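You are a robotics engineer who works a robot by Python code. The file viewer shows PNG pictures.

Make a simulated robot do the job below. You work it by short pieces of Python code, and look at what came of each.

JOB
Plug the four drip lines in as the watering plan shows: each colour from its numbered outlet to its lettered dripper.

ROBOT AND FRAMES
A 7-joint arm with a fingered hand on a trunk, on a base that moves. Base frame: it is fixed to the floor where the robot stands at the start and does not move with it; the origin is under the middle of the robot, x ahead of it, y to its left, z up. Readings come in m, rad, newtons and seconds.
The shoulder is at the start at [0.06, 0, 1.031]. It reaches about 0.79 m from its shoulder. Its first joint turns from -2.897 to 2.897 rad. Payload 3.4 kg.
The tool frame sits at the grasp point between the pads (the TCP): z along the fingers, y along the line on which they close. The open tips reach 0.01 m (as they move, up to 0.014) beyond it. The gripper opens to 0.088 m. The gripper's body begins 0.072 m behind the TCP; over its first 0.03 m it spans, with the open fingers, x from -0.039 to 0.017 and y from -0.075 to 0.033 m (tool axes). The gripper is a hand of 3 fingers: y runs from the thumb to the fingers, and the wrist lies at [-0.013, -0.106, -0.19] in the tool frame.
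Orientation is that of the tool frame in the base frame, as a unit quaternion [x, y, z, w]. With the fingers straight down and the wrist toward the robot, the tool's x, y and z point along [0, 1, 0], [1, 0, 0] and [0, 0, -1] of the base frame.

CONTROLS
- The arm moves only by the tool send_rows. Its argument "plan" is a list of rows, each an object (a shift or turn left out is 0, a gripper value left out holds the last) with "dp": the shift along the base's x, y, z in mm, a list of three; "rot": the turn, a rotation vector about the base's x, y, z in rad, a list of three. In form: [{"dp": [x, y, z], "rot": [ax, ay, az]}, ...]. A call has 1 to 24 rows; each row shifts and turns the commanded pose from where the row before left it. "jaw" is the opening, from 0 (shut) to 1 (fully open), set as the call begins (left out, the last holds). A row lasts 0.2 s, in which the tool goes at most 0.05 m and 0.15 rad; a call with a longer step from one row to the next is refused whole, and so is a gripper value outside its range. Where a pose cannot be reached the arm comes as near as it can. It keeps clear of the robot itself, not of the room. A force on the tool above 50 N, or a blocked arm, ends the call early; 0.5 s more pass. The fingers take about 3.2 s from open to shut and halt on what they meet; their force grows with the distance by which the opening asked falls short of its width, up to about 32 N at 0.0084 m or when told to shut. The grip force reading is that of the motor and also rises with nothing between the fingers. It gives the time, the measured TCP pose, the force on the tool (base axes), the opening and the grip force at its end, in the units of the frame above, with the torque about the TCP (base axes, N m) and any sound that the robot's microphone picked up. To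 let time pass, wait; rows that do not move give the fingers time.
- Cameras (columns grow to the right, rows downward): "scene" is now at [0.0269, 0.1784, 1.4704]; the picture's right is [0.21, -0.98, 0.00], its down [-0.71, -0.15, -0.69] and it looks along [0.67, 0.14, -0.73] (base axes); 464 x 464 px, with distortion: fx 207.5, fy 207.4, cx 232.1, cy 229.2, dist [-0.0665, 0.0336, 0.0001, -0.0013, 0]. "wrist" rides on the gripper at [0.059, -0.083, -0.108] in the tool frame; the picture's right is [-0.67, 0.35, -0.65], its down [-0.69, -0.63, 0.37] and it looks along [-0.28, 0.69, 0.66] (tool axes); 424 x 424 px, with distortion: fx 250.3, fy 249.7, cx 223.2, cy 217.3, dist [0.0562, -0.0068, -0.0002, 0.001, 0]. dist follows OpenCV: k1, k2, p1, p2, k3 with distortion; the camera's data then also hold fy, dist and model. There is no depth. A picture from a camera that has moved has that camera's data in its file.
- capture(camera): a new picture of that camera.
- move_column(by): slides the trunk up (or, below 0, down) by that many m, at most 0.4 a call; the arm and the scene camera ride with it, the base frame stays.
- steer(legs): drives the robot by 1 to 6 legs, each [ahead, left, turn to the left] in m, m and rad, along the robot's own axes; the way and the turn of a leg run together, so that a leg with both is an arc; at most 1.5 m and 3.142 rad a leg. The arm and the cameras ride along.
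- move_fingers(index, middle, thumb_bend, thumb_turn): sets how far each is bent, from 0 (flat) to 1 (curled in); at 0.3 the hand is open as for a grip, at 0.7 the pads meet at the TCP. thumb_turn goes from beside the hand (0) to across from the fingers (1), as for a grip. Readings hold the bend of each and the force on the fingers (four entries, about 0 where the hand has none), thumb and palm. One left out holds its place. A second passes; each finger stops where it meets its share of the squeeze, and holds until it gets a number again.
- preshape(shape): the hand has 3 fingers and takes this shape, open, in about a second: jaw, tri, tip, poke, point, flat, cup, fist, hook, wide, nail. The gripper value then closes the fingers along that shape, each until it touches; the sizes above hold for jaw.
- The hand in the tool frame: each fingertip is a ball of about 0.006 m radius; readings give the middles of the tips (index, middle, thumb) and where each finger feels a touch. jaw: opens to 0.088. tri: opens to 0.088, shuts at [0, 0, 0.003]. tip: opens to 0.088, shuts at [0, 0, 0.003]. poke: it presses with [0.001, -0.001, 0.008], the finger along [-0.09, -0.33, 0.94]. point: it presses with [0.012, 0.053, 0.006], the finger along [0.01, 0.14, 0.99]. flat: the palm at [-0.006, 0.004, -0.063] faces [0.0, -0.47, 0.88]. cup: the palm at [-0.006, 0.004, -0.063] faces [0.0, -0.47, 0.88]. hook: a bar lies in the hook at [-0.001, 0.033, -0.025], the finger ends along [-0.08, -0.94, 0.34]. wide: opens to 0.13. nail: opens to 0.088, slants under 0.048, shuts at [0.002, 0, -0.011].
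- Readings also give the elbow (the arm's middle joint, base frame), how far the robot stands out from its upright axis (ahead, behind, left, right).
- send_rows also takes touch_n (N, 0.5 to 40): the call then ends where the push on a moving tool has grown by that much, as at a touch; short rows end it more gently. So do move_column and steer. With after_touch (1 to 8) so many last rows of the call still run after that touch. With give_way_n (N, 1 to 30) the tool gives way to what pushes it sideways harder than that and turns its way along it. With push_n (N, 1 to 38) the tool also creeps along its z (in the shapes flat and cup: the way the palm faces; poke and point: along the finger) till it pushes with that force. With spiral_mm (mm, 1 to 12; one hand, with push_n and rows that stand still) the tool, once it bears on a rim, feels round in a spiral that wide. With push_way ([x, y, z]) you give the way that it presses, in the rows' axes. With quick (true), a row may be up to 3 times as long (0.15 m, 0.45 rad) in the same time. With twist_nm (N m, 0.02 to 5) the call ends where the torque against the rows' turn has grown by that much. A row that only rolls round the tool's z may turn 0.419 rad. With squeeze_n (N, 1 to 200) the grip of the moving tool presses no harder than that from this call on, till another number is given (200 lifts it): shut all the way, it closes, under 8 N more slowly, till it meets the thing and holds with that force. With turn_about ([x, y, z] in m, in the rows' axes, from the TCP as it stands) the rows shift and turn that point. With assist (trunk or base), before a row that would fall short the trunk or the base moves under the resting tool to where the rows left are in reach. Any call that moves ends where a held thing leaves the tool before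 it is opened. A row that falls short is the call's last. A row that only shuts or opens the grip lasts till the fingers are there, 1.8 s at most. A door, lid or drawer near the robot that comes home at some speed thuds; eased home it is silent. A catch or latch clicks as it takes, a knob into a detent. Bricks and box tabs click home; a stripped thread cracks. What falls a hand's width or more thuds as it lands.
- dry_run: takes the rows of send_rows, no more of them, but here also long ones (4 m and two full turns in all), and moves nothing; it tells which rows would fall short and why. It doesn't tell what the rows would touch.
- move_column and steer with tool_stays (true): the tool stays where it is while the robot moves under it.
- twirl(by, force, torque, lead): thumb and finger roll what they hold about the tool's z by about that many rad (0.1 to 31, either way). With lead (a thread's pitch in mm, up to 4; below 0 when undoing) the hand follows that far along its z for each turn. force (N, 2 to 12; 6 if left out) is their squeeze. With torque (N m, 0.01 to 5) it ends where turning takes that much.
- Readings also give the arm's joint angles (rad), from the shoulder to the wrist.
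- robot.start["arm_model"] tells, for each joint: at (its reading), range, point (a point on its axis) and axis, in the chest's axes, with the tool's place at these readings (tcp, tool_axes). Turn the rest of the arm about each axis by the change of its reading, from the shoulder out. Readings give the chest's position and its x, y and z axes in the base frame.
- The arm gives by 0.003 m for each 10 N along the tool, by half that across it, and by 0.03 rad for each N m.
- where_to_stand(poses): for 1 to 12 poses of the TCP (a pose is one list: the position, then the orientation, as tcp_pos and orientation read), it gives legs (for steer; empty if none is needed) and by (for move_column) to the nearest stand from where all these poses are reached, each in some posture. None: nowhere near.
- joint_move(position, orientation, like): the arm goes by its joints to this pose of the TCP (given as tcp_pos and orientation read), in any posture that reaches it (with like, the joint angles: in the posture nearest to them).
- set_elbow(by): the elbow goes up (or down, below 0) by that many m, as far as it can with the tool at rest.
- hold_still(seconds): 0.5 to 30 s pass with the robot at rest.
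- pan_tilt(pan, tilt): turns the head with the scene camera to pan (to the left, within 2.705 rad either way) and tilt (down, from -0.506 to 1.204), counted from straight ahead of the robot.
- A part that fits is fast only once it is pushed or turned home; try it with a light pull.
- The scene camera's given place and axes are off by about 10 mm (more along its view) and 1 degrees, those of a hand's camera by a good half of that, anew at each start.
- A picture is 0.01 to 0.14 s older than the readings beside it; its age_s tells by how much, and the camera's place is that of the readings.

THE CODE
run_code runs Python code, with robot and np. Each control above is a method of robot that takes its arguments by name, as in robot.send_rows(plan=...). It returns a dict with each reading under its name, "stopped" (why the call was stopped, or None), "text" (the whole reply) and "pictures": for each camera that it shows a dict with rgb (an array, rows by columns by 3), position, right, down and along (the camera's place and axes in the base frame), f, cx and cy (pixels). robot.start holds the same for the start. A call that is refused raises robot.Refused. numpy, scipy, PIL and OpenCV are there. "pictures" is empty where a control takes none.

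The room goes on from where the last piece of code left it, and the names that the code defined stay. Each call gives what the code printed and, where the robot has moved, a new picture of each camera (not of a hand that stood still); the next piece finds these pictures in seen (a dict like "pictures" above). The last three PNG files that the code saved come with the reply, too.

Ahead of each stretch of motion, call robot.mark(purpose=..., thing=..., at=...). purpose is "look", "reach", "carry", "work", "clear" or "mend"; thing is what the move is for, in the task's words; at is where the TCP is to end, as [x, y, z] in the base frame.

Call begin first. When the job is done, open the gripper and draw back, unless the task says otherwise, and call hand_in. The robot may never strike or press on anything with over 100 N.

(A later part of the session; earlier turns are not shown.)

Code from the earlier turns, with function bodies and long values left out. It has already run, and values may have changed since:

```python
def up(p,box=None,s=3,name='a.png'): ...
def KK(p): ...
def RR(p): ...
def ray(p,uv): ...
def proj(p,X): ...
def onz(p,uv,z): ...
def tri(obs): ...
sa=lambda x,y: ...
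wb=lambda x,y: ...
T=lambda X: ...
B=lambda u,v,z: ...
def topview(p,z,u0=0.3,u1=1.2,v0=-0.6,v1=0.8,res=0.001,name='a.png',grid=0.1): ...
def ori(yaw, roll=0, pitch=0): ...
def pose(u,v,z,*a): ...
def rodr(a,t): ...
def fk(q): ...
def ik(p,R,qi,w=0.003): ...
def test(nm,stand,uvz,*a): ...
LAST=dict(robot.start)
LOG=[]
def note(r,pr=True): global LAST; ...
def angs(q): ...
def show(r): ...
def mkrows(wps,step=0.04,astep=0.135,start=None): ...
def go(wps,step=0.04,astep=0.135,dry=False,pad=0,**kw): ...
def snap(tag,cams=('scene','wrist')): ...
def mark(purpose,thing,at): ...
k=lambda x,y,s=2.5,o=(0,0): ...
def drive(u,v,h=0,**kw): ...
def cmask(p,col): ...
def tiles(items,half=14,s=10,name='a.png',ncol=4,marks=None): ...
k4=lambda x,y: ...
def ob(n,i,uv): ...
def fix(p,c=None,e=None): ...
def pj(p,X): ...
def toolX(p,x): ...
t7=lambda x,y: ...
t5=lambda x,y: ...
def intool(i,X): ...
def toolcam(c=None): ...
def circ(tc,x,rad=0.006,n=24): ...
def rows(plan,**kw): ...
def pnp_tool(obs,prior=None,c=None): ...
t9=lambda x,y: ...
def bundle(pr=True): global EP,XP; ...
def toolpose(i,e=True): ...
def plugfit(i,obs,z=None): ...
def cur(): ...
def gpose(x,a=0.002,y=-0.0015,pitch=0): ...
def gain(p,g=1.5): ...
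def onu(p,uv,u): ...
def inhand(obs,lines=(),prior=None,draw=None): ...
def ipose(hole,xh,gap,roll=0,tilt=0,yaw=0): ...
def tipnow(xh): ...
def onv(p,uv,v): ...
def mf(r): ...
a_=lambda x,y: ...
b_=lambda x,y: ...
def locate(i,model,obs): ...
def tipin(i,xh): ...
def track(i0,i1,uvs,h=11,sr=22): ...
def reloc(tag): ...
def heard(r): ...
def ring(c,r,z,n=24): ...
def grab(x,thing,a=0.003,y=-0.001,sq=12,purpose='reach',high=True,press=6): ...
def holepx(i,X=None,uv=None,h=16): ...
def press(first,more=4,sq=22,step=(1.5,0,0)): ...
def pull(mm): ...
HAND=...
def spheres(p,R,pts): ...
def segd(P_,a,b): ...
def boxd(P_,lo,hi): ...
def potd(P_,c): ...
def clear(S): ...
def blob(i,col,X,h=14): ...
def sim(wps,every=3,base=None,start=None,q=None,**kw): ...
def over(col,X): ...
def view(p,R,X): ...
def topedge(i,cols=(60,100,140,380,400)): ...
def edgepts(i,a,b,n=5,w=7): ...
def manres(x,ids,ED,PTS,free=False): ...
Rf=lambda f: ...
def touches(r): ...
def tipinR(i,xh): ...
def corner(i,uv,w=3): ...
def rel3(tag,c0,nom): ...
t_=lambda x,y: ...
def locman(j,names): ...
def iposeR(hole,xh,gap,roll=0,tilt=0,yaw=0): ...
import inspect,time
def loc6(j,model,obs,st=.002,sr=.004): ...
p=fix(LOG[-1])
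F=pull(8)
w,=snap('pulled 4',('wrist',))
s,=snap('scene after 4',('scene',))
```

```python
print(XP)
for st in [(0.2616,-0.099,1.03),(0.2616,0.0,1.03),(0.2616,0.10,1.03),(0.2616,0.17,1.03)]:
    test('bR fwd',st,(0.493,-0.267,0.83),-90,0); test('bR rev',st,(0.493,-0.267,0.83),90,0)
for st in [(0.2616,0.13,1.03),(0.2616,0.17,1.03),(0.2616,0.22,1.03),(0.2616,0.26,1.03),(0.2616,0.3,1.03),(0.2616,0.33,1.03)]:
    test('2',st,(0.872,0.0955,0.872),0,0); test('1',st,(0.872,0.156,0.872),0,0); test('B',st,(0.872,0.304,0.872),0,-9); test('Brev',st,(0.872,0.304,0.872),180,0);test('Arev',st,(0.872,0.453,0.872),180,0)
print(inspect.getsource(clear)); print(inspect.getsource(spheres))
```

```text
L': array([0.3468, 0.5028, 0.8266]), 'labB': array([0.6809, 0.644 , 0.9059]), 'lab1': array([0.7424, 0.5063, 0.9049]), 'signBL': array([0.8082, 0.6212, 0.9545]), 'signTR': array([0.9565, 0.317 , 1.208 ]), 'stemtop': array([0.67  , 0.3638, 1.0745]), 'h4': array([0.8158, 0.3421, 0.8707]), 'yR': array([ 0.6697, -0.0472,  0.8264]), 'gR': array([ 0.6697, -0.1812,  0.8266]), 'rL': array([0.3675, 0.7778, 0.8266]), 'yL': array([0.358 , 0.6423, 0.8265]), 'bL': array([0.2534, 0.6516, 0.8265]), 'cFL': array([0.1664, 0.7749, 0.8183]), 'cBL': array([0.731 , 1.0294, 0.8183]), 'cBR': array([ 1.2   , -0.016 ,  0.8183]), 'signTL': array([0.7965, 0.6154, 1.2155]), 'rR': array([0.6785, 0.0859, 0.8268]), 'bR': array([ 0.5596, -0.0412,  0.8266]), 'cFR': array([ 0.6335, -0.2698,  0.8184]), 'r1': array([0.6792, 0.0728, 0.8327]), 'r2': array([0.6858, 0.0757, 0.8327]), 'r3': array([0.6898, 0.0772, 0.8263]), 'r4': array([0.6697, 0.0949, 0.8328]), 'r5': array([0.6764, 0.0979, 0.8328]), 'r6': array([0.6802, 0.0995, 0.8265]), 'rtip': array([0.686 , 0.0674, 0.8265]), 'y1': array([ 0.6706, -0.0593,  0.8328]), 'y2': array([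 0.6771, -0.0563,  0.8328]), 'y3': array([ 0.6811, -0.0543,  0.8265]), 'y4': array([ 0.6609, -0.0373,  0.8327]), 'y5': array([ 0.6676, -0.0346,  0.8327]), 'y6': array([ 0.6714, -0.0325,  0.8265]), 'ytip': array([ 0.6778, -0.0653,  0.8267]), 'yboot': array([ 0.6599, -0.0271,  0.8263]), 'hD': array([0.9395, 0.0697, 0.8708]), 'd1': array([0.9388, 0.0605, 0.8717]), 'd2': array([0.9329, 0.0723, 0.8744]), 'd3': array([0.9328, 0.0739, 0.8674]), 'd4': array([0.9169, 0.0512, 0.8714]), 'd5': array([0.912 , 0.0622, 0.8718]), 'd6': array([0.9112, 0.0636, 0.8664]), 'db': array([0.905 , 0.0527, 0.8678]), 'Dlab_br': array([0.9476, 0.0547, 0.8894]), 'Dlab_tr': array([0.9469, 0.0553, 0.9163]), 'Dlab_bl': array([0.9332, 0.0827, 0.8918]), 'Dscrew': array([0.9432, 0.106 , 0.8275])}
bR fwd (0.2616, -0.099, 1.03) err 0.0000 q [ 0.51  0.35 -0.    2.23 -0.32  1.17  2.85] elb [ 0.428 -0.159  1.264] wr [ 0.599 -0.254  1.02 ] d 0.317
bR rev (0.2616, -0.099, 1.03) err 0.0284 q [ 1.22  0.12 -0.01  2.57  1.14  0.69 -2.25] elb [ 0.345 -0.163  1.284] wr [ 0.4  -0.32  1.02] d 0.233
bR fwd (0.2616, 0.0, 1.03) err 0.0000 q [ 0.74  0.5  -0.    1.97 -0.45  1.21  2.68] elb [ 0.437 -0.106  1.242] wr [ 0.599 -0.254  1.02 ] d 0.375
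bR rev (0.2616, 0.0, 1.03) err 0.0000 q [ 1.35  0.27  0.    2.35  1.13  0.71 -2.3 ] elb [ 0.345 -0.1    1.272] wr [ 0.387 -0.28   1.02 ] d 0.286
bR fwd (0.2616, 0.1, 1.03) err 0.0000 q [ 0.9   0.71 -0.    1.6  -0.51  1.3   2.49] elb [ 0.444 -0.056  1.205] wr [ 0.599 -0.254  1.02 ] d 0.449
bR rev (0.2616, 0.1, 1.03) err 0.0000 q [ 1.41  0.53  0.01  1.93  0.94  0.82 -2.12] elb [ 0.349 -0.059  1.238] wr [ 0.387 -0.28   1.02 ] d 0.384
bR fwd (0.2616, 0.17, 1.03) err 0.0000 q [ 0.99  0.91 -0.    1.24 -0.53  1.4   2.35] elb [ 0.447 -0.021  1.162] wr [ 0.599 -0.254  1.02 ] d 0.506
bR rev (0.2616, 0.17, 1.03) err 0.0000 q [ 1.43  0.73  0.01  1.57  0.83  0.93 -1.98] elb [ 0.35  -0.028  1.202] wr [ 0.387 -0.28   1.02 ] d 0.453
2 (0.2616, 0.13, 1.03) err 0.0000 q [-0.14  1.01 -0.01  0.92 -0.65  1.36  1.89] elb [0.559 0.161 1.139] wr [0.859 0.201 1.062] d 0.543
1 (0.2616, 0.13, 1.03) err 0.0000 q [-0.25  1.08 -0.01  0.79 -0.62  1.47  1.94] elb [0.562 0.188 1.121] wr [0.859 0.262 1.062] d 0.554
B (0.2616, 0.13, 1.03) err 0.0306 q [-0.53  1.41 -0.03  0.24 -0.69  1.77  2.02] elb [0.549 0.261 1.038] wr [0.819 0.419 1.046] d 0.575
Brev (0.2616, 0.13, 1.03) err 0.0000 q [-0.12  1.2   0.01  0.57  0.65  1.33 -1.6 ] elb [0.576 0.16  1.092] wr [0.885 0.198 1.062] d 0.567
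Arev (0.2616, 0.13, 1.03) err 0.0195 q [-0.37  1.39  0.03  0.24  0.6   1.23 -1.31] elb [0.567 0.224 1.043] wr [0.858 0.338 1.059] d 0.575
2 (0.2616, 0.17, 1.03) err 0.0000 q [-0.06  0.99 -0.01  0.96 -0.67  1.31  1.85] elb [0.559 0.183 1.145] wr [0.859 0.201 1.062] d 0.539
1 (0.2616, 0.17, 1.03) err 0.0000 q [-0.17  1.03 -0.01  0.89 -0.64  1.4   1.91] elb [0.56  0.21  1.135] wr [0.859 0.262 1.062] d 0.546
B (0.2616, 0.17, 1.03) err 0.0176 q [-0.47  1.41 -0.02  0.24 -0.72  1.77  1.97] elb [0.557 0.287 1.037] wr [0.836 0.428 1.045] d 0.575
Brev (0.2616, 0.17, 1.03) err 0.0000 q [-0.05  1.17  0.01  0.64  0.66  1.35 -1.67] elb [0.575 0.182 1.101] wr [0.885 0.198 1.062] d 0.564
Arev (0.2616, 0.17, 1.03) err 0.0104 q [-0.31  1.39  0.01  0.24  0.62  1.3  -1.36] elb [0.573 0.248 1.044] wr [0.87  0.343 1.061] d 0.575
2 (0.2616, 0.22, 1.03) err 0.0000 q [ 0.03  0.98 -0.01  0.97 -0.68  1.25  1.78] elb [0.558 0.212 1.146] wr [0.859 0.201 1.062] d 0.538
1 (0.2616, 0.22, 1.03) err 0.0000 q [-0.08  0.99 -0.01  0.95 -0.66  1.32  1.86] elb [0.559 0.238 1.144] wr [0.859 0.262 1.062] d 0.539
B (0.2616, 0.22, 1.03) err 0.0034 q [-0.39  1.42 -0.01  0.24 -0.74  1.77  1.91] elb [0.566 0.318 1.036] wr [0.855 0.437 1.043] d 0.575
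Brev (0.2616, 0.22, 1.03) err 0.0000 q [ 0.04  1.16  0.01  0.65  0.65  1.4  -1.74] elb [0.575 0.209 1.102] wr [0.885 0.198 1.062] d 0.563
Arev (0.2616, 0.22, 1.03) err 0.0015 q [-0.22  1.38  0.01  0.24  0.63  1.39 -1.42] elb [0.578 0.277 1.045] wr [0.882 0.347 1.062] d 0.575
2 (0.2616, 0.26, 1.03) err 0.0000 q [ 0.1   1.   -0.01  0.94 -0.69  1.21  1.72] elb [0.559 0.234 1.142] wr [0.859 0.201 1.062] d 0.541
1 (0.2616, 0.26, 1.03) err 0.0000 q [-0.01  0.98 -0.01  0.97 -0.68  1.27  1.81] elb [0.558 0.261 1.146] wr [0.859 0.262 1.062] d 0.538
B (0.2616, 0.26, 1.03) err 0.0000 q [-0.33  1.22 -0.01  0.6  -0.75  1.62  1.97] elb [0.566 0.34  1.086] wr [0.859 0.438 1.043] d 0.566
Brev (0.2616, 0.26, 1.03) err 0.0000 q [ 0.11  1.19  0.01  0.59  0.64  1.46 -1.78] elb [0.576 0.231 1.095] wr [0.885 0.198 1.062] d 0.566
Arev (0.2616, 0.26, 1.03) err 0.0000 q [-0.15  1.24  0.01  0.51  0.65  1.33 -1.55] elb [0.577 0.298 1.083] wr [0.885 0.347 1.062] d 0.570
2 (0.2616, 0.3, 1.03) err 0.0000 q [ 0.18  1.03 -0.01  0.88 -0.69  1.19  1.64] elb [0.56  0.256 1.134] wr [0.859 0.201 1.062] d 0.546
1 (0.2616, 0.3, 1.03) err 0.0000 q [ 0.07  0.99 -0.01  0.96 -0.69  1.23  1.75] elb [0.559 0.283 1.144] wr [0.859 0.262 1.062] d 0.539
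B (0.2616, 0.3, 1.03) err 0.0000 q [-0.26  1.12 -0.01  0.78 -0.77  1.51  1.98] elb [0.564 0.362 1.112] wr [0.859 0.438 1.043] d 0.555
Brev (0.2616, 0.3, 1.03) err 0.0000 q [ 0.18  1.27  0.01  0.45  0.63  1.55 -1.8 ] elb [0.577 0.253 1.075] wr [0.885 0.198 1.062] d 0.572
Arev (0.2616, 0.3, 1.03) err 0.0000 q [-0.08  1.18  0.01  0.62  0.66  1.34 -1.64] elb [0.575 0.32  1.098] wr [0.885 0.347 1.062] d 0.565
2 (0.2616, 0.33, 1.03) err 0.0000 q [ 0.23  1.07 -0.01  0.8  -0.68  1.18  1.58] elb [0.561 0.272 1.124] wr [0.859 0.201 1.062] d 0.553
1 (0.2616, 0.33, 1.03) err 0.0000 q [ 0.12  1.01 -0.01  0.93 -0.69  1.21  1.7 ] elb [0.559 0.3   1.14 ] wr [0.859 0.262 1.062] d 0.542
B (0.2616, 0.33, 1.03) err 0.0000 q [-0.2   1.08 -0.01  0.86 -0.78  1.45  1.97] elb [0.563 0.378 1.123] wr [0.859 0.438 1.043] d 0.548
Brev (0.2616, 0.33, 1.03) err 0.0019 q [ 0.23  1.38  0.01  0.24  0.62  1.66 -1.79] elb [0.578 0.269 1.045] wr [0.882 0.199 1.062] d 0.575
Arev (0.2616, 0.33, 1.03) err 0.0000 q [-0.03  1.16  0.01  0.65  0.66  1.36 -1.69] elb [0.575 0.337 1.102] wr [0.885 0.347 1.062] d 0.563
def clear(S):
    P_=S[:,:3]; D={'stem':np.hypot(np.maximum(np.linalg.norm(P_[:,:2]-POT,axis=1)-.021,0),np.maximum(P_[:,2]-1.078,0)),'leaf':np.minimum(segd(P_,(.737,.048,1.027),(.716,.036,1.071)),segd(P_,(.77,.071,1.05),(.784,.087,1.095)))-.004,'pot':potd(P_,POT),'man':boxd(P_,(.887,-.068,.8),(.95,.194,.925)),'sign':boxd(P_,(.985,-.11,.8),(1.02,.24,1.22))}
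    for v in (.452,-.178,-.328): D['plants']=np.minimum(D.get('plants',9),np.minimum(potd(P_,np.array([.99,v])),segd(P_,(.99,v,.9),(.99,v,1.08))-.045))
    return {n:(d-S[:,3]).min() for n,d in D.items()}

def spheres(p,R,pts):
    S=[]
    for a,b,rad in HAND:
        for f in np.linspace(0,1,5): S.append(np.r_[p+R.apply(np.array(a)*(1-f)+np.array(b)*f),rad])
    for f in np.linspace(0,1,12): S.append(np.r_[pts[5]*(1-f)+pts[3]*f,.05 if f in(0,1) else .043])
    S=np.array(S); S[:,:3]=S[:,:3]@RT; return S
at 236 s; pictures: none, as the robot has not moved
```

```python
p0,R0=cur(); print(T(p0))
W=[(p0+B(-.006,-.001,.024),R0),(B(.835,-.06,.925),ori(172,0,-4)),(B(.77,-.16,.945),ori(130)),(B(.68,-.235,.94),ori(60)),(B(.59,-.265,.915),ori(-10)),(B(.497,-.267,.865),ori(-88))]
sim(W,every=3,step=0.03,astep=0.145)
go(W,dry=True,step=0.03,astep=0.145)
c=[i for i,l in enumerate(LOG) if l['cam']=='wrist' and np.all(np.abs(pj(fix(l),XP['bR'])[0]-212)<200) and np.dot(XP['bR']-np.array(l['position']),l['along'])>0]
print(c,[round(float(np.linalg.norm(XP['bR']-np.array(LOG[i]['position']))),2) for i in c])
c=sorted(c,key=lambda i:np.linalg.norm(XP['bR']-np.array(LOG[i]['position'])))[:8]
tiles([(i,pj(fix(LOG[i]),XP['bR'])[0]) for i in c],half=30,s=4,ncol=4)
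print([j['range'] for j in robot.start['arm_model']['joints']] if 'joints' in robot.start['arm_model'] else robot.start['arm_model'])
```

```text
[ 0.8675 -0.0281  0.8707]
0 [ 0.865 -0.029  0.885] e0.000 [ 0.12  0.95  0.13  0.98  0.58  1.21 -1.91] elb [ 0.56 -0.13  1.15] {'man': 5}
3 [ 0.822 -0.079  0.931] e0.000 [ 0.22  0.63  0.08  1.38  0.67  1.1  -1.78] elb [ 0.5  -0.14  1.22] {}
6 [ 0.784 -0.142  0.944] e0.000 [ 0.3   0.39 -0.01  1.7   0.78  0.91 -1.63] elb [ 0.45 -0.14  1.26] {}
9 [ 0.749 -0.182  0.945] e0.000 [ 0.31  0.19 -0.08  1.97  0.81  0.67 -1.39] elb [ 0.4  -0.13  1.28] {}
12 [ 0.718 -0.211  0.943] e0.000 [ 0.28  0.03 -0.12  2.18  0.65  0.4  -0.93] elb [ 0.36 -0.12  1.29] {}
15 [ 0.687 -0.232  0.941] e0.000 [ 0.45 -0.09  0.09  2.32 -0.16  0.27  0.23] elb [ 0.34 -0.11  1.29] {}
18 [ 0.655 -0.247  0.936] e0.000 [ 0.67 -0.15  0.38  2.39 -0.73  0.44  1.19] elb [ 0.33 -0.09  1.29] {}
21 [ 0.622 -0.259  0.927] e0.000 [ 0.71 -0.12  0.48  2.39 -0.84  0.71  1.69] elb [ 0.33 -0.09  1.29] {}
24 [ 0.591 -0.265  0.915] e0.000 [ 0.71 -0.03  0.51  2.35 -0.8   0.96  2.05] elb [ 0.35 -0.11  1.29] {}
27 [ 0.56  -0.266  0.902] e0.000 [ 0.72  0.07  0.5   2.3  -0.69  1.16  2.36] elb [ 0.37 -0.12  1.29] {}
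30 [ 0.531 -0.267  0.887] e0.000 [ 0.75  0.16  0.44  2.26 -0.56  1.27  2.62] elb [ 0.39 -0.14  1.28] {}
33 [ 0.502 -0.267  0.868] e0.000 [ 0.81  0.24  0.36  2.23 -0.41  1.29  2.85] elb [ 0.4  -0.16  1.28] {}
34 [ 0.497 -0.267  0.865] e0.000 [ 0.82  0.25  0.35  2.23 -0.39  1.29  2.88] elb [ 0.4  -0.17  1.28] {}
{'stem': (77, 1), 'leaf': (112, 1), 'pot': (45, 0), 'man': (5, 0), 'sign': (79, 0), 'plants': (45, 0)}
22 every row is in reach
fingertips at the last pose, as now bent (base frame): [[0.548, -0.048, 0.862], [0.541, -0.036, 0.862], [0.581, -0.025, 0.862]]
[1, 5, 7, 9, 11, 13, 15, 17, 19, 21, 52, 53, 55, 56, 57, 60, 61, 62, 63, 64, 72] [0.84, 0.39, 0.3, 0.27, 0.27, 0.3, 0.33, 0.27, 0.27, 0.28, 0.26, 0.24, 0.41, 0.49, 0.49, 0.5, 0.49, 0.46, 0.5, 0.5, 0.45]
{'at': [-1.75283, 0.15062, -0.0391, 1.34024, -0.64054, 1.72124, 1.63764], 'range': [[-2.86234, 2.86234], [-1.46608, 2.05949], [-2.56563, 2.56563], [0.03491, 2.56563], [-2.86234, 2.86234], [-2.00713, 2.00713], [-3.00197, 3.00197]], 'point': [[0.0608, -0.001, -0.1532], [0.061, -0.0012, 0.0003], [0.0589, 0.0103, 0.0775], [0.0494, 0.0705, 0.2527], [0.0354, 0.1657, 0.2949], [0.0052, 0.3741, 0.3121], [0.0473, 0.3742, 0.2561]], 'axis': [[-0.001, 0.0011, -1.0], [-0.9835, -0.1811, 0.0007], [-0.0262, 0.1464, 0.9889], [-0.9897, -0.143, -0.0051], [-0.1429, 0.9864, 0.0813], [-0.7975, -0.0661, -0.5998], [0.601, 0.0009, -0.7992]], 'slides': [False, False, False, False, False, False, False], 'tcp': [0.1109, 0.387, 0.1222], 'tool_axes': [[0.0, 1.0, 0.0012], [1.0, 0.0, -0.001], [-0.001, 0.0012, -1.0]]}
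at 236 s; pictures: scene, wrist, a.png
```

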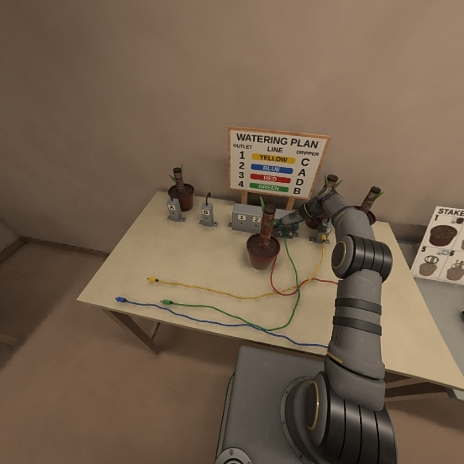

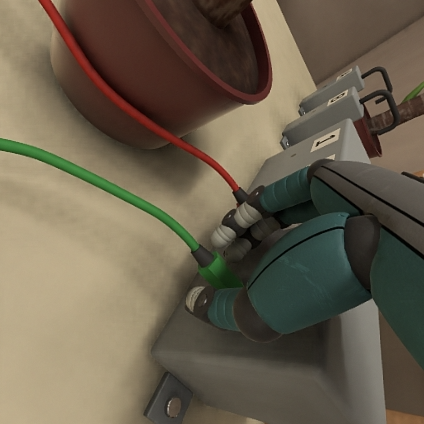

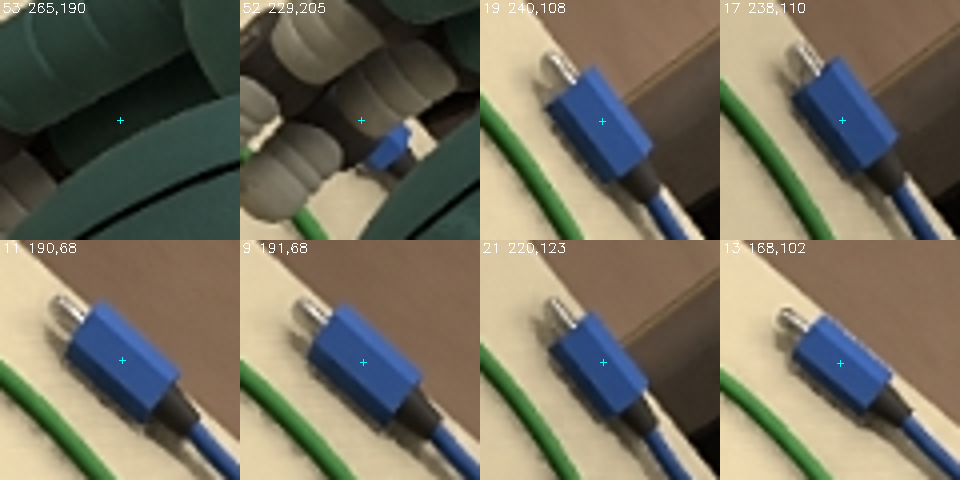

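```python
mark('reach','blue line, right plug',B(.493,-.267,.83))
W=[(p0+B(-.006,-.001,.024),R0),(B(.835,-.06,.925),ori(172,0,-4)),(B(.78,-.16,.94),ori(130)),(B(.70,-.235,.925),ori(60)),(B(.59,-.265,.90),ori(-10)),(B(.496,-.267,.858),ori(-89))]
r=go(W,step=0.03,astep=0.145,jaw=0.31)
i=over('blue',XP['bR'])
```

```text
>> joints allow a turn about the tool's z of: [1.92, -0.873]
t 244.6 stop None | tcp uvz [ 0.4965 -0.2641  0.8593] yaw,roll,pitch [-88.6   0.1   0.4] F [ 0.1 -0.4 -0.9] w 0.0277 g 0.1 ff [0.0, 0.0, 0.1, 0.0, 0.0, 0.0]
   q [0.155, 0.269, -0.344, 2.236, -0.239, 1.227, 2.752] elb [ 0.421 -0.132  1.271] base [ 0.2616 -0.0991] 0.1 chest z 1.031
log over blue [109, 110]
[ 0.4958 -0.2651  0.8584]
at 245 s; pictures: scene, wrist, a.png
```

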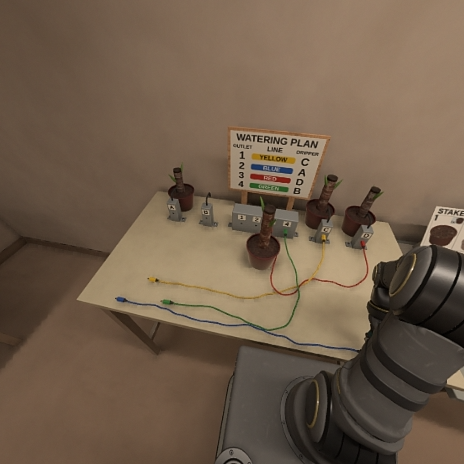

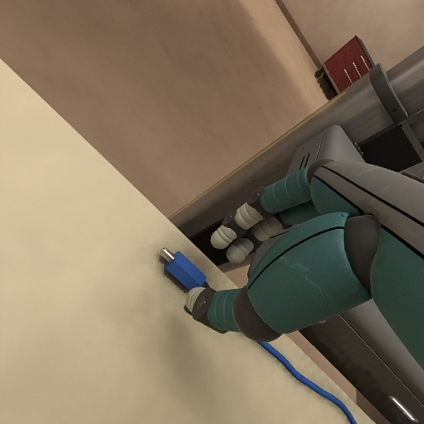

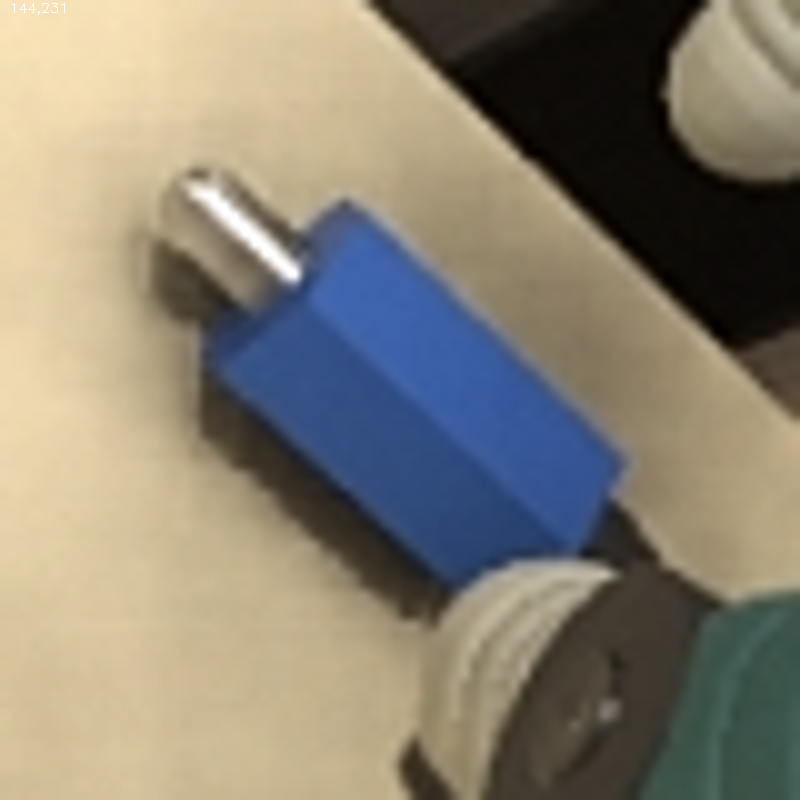

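```python
o=(144,231)
x=plugfit(110,{1:k(361,203,10,o),2:k(306,296,10,o),3:k(216,370,10,o),4:k(630,463,10,o),5:k(580,556,10,o),'t':k(180,187,10,o)})
p=fix(LOG[110]); print([T(onz(p,q,.82)) for q in (k(365,0,10,o),k(800,420,10,o),(0,57))])
print([T(onz(p,q,.8225)) for q in ((265,345),(300,377),(340,405))])
```

```text
plug u,v,yaw [  0.4913  -0.269  -90.8534] rms 0.48
[array([ 0.4661, -0.2857,  0.82  ]), array([ 0.4661, -0.2392,  0.82  ]), array([ 0.4651, -0.4218,  0.82  ])]
[array([ 0.4889, -0.183 ,  0.8225]), array([ 0.4884, -0.1398,  0.8225]), array([ 0.4817, -0.0852,  0.8225])]
at 245 s; pictures: none, as the robot has not moved
```

```python
r=grab(x,'blue line, right plug',a=0.0025,y=0.0005,sq=12)
```

```text
t 246.1 stop None | tcp uvz [ 0.4929 -0.2663  0.8293] yaw,roll,pitch [-90.8   0.1   0.2] F [-0.4  0.4  3.8] w 0.0278 g 0.0 ff [1.6, 0.3, 0.0, 0.1, 1.7, 0.0]
   q [0.175, 0.367, -0.346, 2.234, -0.202, 1.138, 2.761] elb [ 0.443 -0.137  1.264] base [ 0.2616 -0.0991] 0.1 chest z 1.0311
  >> mean force: [-1.07, -0.18, 7.58]
  >> touch: [[0.0065, 0.0077, 0.0053], [-0.0091, 0.0049, 0.0013], [-0.0006, -0.0088, 0.004]]
t 248.7 stop None | tcp uvz [ 0.4926 -0.2664  0.8296] yaw,roll,pitch [-90.8   0.1   0.2] F [-0.6  0.1  6.5] w 0.0064 g 12.3 ff [10.1, 4.4, 0.1, 0.0, 14.0, 0.0]
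   q [0.175, 0.367, -0.347, 2.232, -0.204, 1.14, 2.761] elb [ 0.443 -0.137  1.264] base [ 0.2616 -0.0991] 0.1 chest z 1.031
log closed blue line, right plug [111]
[ 0.4939 -0.2683  0.8295] [ 0.4918 -0.2665  0.83  ] [[0.005, 0.009, 0.0034], [-0.0091, 0.0086, 0.0028], [-0.0001, -0.0122, 0.0029]]
at 249 s; pictures: scene, wrist, a.png
```

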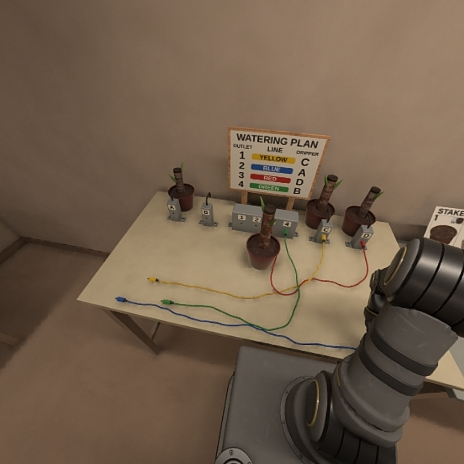

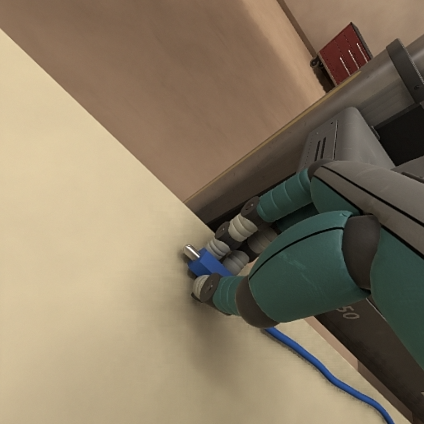

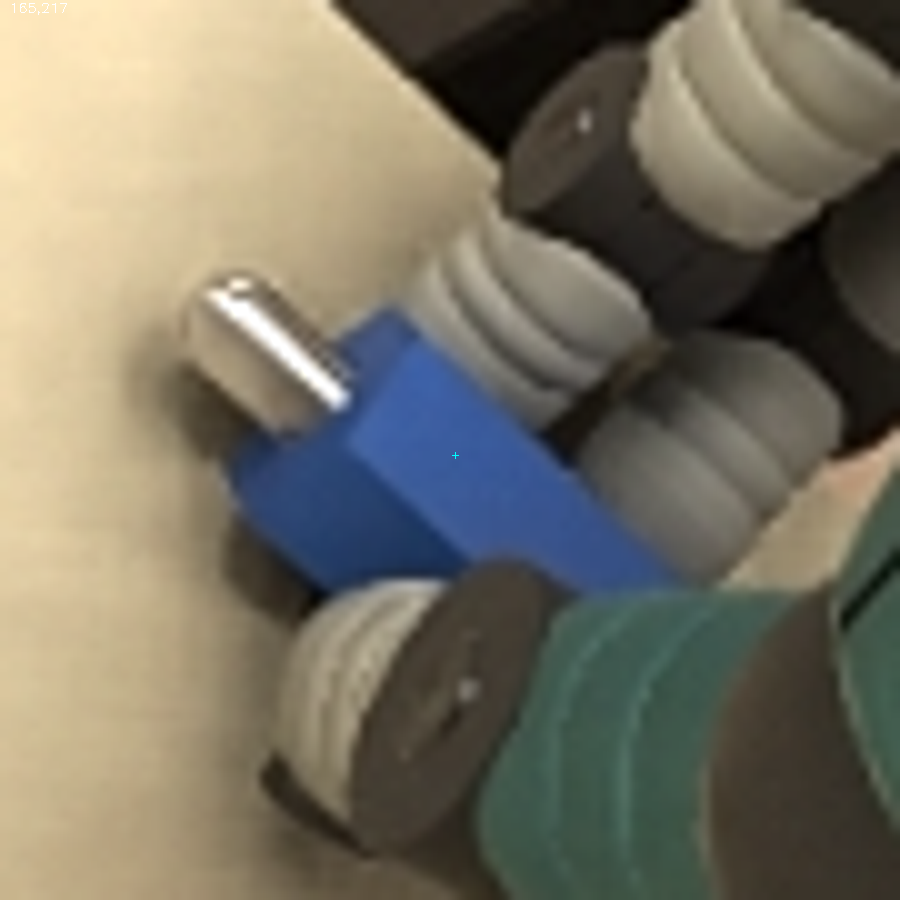

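```python
o=(165,217)
xh=inhand({1:k(418,336,10,o),2:k(349,439,10,o),3:k(238,500,10,o),'t':k(205,292,10,o)},[((1,4),k(680,582,10,o)),((2,5),k(465,562,10,o)),((3,6),k(322,590,10,o))],{2:(0.003,0.0005)})
# plan the carry
p0,R0=cur()
W1=[(p0+B(.003,0,.025),R0),(B(.545,-.25,.885),ori(-60)),(B(.605,-.185,.905),ori(-15)),(B(.62,-.13,.91),ori(15))]
pe,Re,qe=sim(W1,step=0.025,astep=0.12)
for bv in np.arange(-.099,.23,.04):
    d=B(0,bv+.099,0); C=np.array(LAST['chest axes']).T; c=np.array(LAST['chest position'])+d
    cl=clear(spheres(pe+d,Re,fk(qe)[2]@C.T+c)); print(round(bv,2),{n:round(v*1000) for n,v in cl.items() if v<.06})
print(HAND)
```

```text
centre [ 2.9 -1.8  2.9] rpy [-12.4   6.1  -3.3] sd [0.7 0.4 0.5] [1.7 3.1 2.4] tip [22.5 -3.   0.8] res [ 0.  -1.8 -1.1  1.2 -0.9  1.2  1.   0.5 -0.8  0.6  1.  -0.2]
0 [ 0.495 -0.268  0.842] e0.000 [ 0.17  0.33 -0.35  2.23 -0.21  1.18  2.76] elb [ 0.44 -0.14  1.27] {}
3 [ 0.519 -0.262  0.875] e0.000 [ 0.09  0.22 -0.3   2.22 -0.34  1.25  2.67] elb [ 0.41 -0.12  1.28] {}
6 [ 0.553 -0.245  0.888] e0.000 [ 0.01  0.18 -0.22  2.21 -0.46  1.24  2.55] elb [ 0.4  -0.11  1.28] {}
9 [ 0.583 -0.218  0.898] e0.000 [-0.07  0.13 -0.14  2.23 -0.57  1.21  2.43] elb [ 0.39 -0.1   1.29] {}
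12 [ 0.605 -0.185  0.905] e0.000 [-0.15  0.07 -0.07  2.28 -0.67  1.14  2.31] elb [ 0.38 -0.1   1.29] {}
15 [ 0.617 -0.149  0.909] e0.000 [-0.21 -0.01 -0.    2.35 -0.77  1.04  2.18] elb [ 0.36 -0.1   1.29] {}
17 [ 0.62 -0.13  0.91] e0.000 [-0.25 -0.05  0.03  2.4  -0.81  0.98  2.11] elb [ 0.34 -0.1   1.29] {}
{'stem': (88, 17), 'leaf': (73, 17), 'pot': (116, 17), 'man': (203, 12), 'sign': (274, 11), 'plants': (235, 10)}
-0.1 {}
-0.06 {'leaf': 53}
-0.02 {'stem': 56, 'leaf': 49}
0.02 {}
0.06 {}
0.1 {'pot': 59}
0.14 {}
0.18 {}
0.22 {}
[((0, 0, 0), (0, 0, -0.001), 0.012), ((0, -0.012, 0), (0, -0.03, -0.036), 0.009), ((0.003, -0.027, -0.04), (0.004, -0.018, -0.075), 0.014), ((0.006, 0.012, 0), (0.008, 0.03, -0.03), 0.008), ((0.008, 0.03, -0.03), (0.011, 0.025, -0.065), 0.008), ((-0.009, 0.012, 0), (-0.013, 0.033, -0.03), 0.008), ((-0.013, 0.033, -0.03), (-0.015, 0.025, -0.065), 0.009), ((-0.011, 0.008, -0.08), (-0.011, -0.045, -0.1), 0.028), ((-0.013, -0.05, -0.115), (-0.013, -0.106, -0.19), 0.04), ((0.062, -0.088, -0.113), (0.062, -0.089, -0.114), 0.022), ((0.06, -0.088, -0.113), (0.01, -0.07, -0.14), 0.01)]
at 249 s; pictures: none, as the robot has not moved
```

```python
H2=(0.886,0.0955,0.869)
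mark('carry','blue line plug to outlet 2',B(.853,.0955,.872))
W1=[(p0+B(.004,0,.025),R0),(B(.545,-.247,.885),ori(-58)),(B(.60,-.185,.905),ori(-12)),(B(.615,-.125,.91),ori(22))]
r=go(W1,step=0.022,astep=0.11)
s,w=snap('blue lifted'); tiles([(gain(w,1.3),(210,262))],half=45,s=10,ncol=1); print(r['fingertips'])
```

```text
>> touch: [[0.0046, 0.0052, 0.0036], [-0.0098, 0.0051, 0.0028], [0.0003, -0.0092, 0.0037]]
  >> joints allow a turn about the tool's z of: [2.793, -0.175]
t 253.5 stop None | tcp uvz [ 0.6138 -0.1224  0.9088] yaw,roll,pitch [21.9 -0.3 -0.1] F [-0.5  0.2 -0.3] w 0.0064 g 11.8 ff [8.0, 4.1, 0.0, 0.1, 11.9, 0.1]
   q [-0.269, -0.103, 0.031, 2.459, -0.848, 0.929, 2.065] elb [ 0.329 -0.099  1.294] base [ 0.2616 -0.0991] 0.1 chest z 1.031
log blue lifted [112, 113]
[[0.005, 0.009, 0.0034], [-0.0105, 0.0089, 0.0034], [-0.0001, -0.0122, 0.0029]]
at 254 s; pictures: scene, wrist, a.png
```

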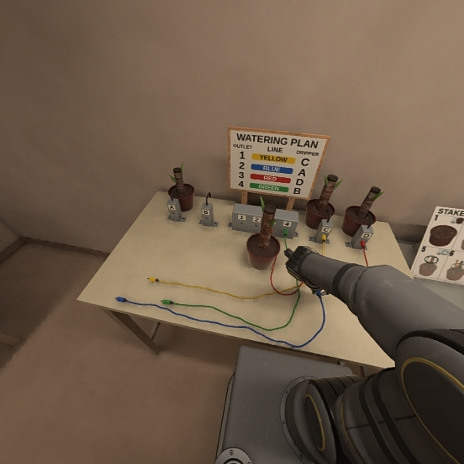

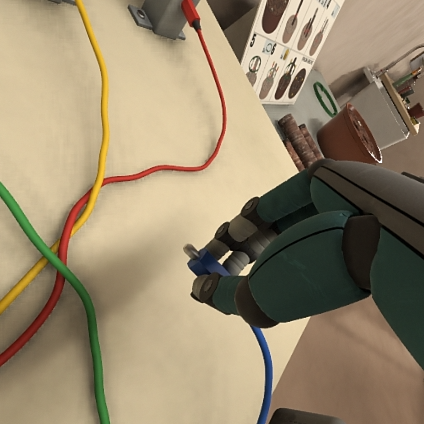

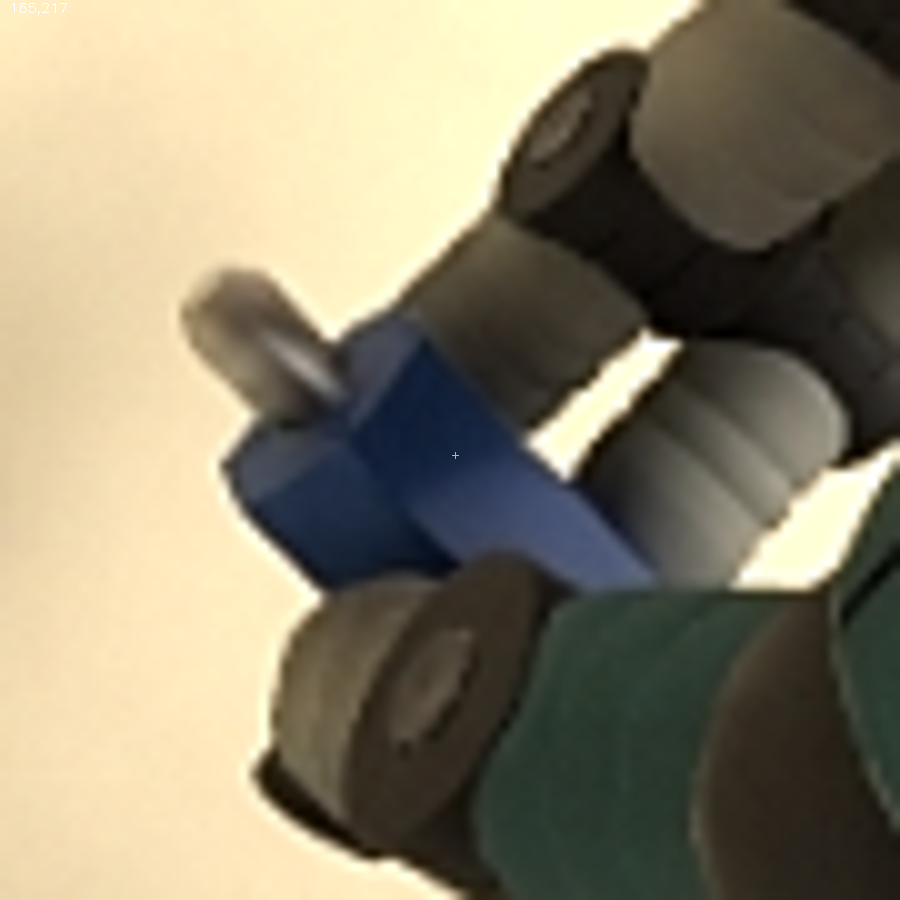

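```python
r=drive(0.2605,0.05)
s,w=snap('blue mid'); tiles([(gain(w,1.3),(210,262))],half=45,s=6,ncol=1); print(r['fingertips']); up(gain(s,1.2),(80,140,440,400),3,'b.png')
```

```text
>> touch: [[0.005, 0.0047, 0.0041], [-0.0094, 0.0052, 0.0024], [0.0007, -0.0099, 0.003]]
t 255.1 stop None | tcp uvz [0.6122 0.0263 0.9081] yaw,roll,pitch [21.9 -0.3 -0.1] F [-0.7  0.2  0.3] w 0.0062 g 11.7 ff [8.0, 4.3, 0.1, 0.1, 12.0, 0.0]
   q [-0.269, -0.099, 0.033, 2.457, -0.848, 0.929, 2.066] elb [0.331 0.048 1.293] base [0.2595 0.0476] 0.1 chest z 1.0303
log blue mid [114, 115]
[[0.0046, 0.0077, 0.004], [-0.0105, 0.0089, 0.0034], [-0.0001, -0.0122, 0.0029]]
at 255 s; pictures: scene, wrist, a.png, b.png
```

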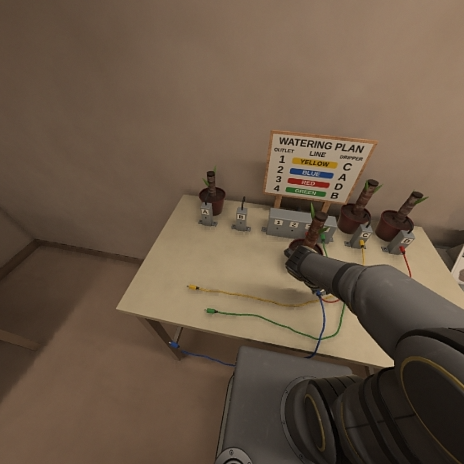

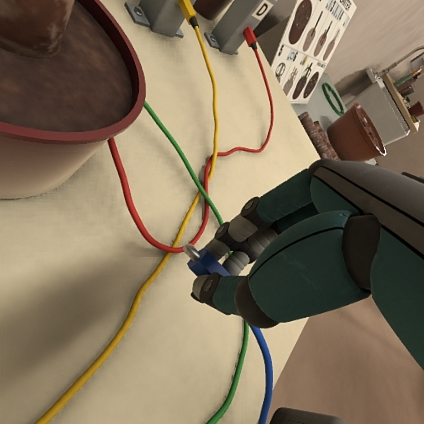

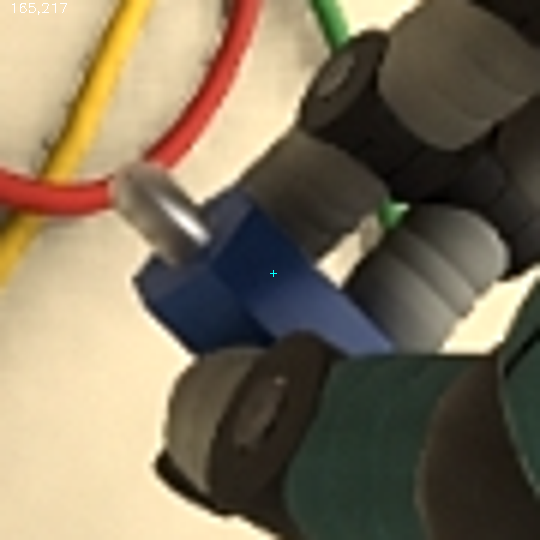

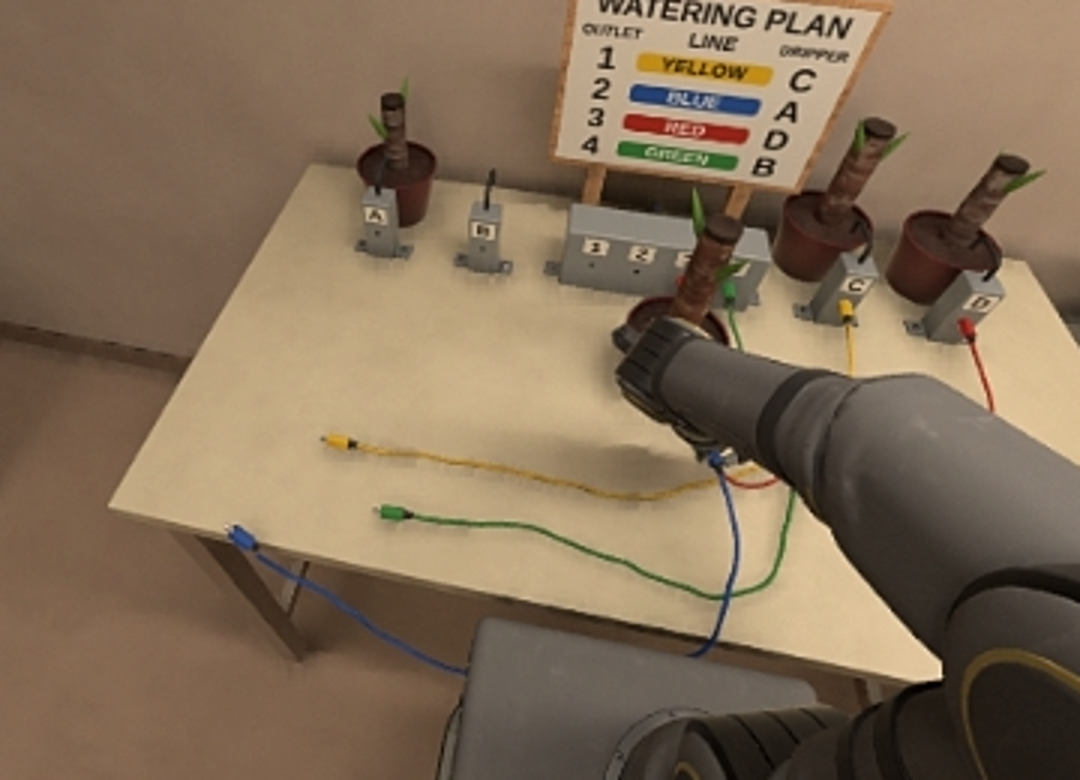

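```python
time.sleep(2.5)
s,w=snap('blue slid'); tiles([(gain(w,1.3),(210,262))],half=45,s=6,ncol=1); print(LOG[-1]['read']['fingertips'],LOG[-1]['read']['time_s'],LOG[-1]['read']['finger forces']); up(gain(s,1.3),(0,0,464,464),2,'b.png'); up(gain(w,1.2),(0,0,424,424),2,'c.png')
```

```text
log blue slid [116, 117]
[[0.0046, 0.0077, 0.004], [-0.0105, 0.0089, 0.0034], [-0.0001, -0.0122, 0.0029]] 255.1 [8.0, 4.3, 0.1, 0.1, 12.0, 0.0]
at 258 s; pictures: a.png, b.png, c.png
```

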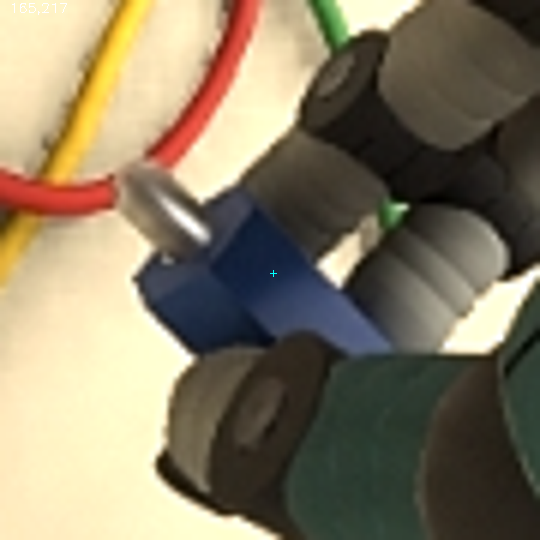

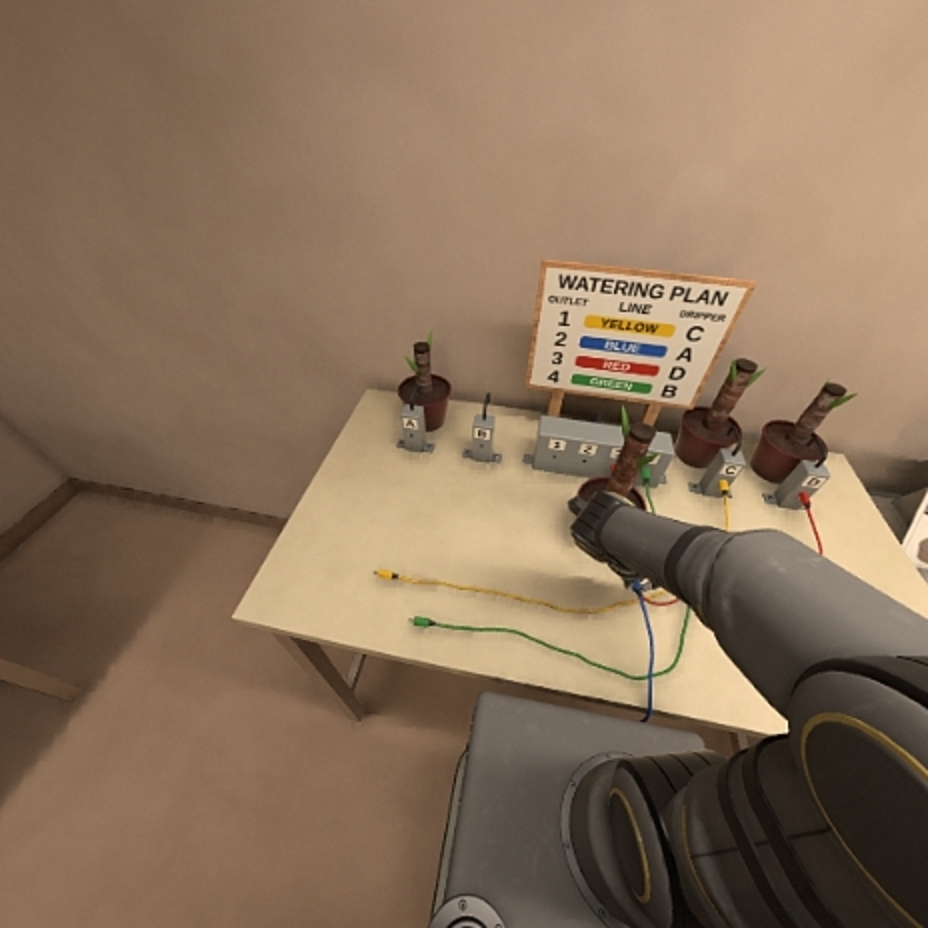

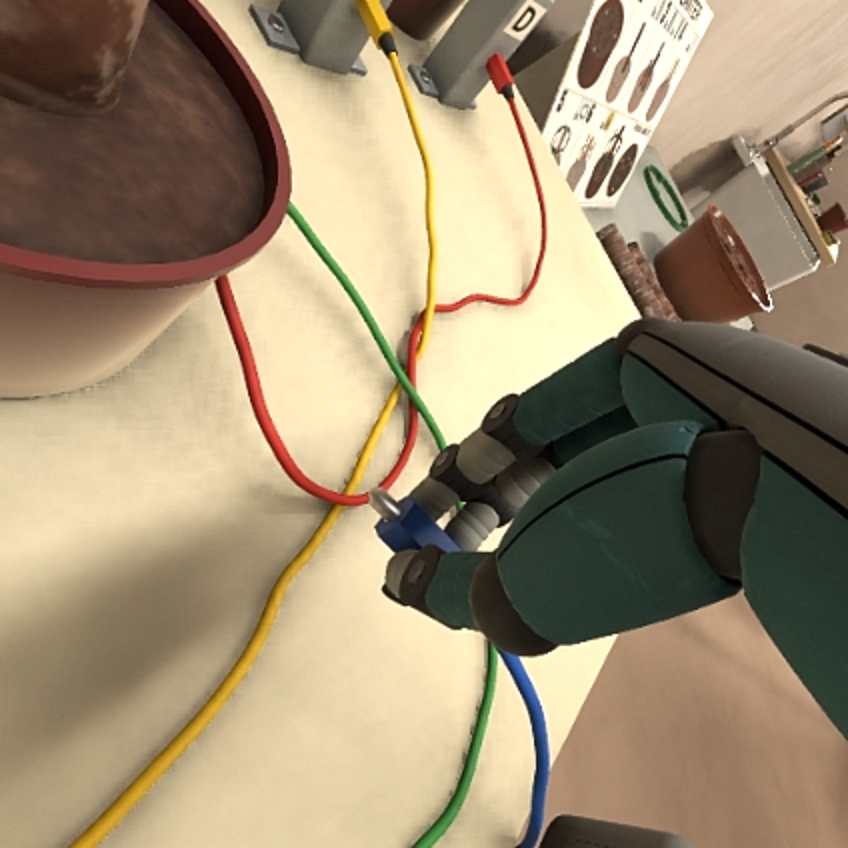

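```python
r=drive(0.261,0.222)
s,w=snap('blue left'); tiles([(gain(w,1.3),(210,262))],half=45,s=10,ncol=1); print(r['fingertips']); up(gain(s,1.2),(80,140,440,400),3,'b.png')
```

```text
>> touch: [[0.0056, 0.0047, 0.0024], [-0.0094, 0.0057, 0.0028], [-0.001, -0.0091, 0.0037]]
t 259.9 stop None | tcp uvz [0.6149 0.1959 0.909 ] yaw,roll,pitch [21.8 -0.2 -0.2] F [-0.1  0.8 -0.4] w 0.0055 g 12.1 ff [7.6, 4.7, 0.0, 0.0, 11.9, 0.0]
   q [-0.267, -0.101, 0.031, 2.457, -0.848, 0.927, 2.065] elb [0.332 0.22  1.294] base [0.2649 0.2157] 0.0 chest z 1.0316
log blue left [118, 119]
[[0.0046, 0.0077, 0.004], [-0.0094, 0.0105, 0.0038], [-0.0017, -0.0117, 0.0023]]
at 260 s; pictures: scene, wrist, a.png, b.png
```

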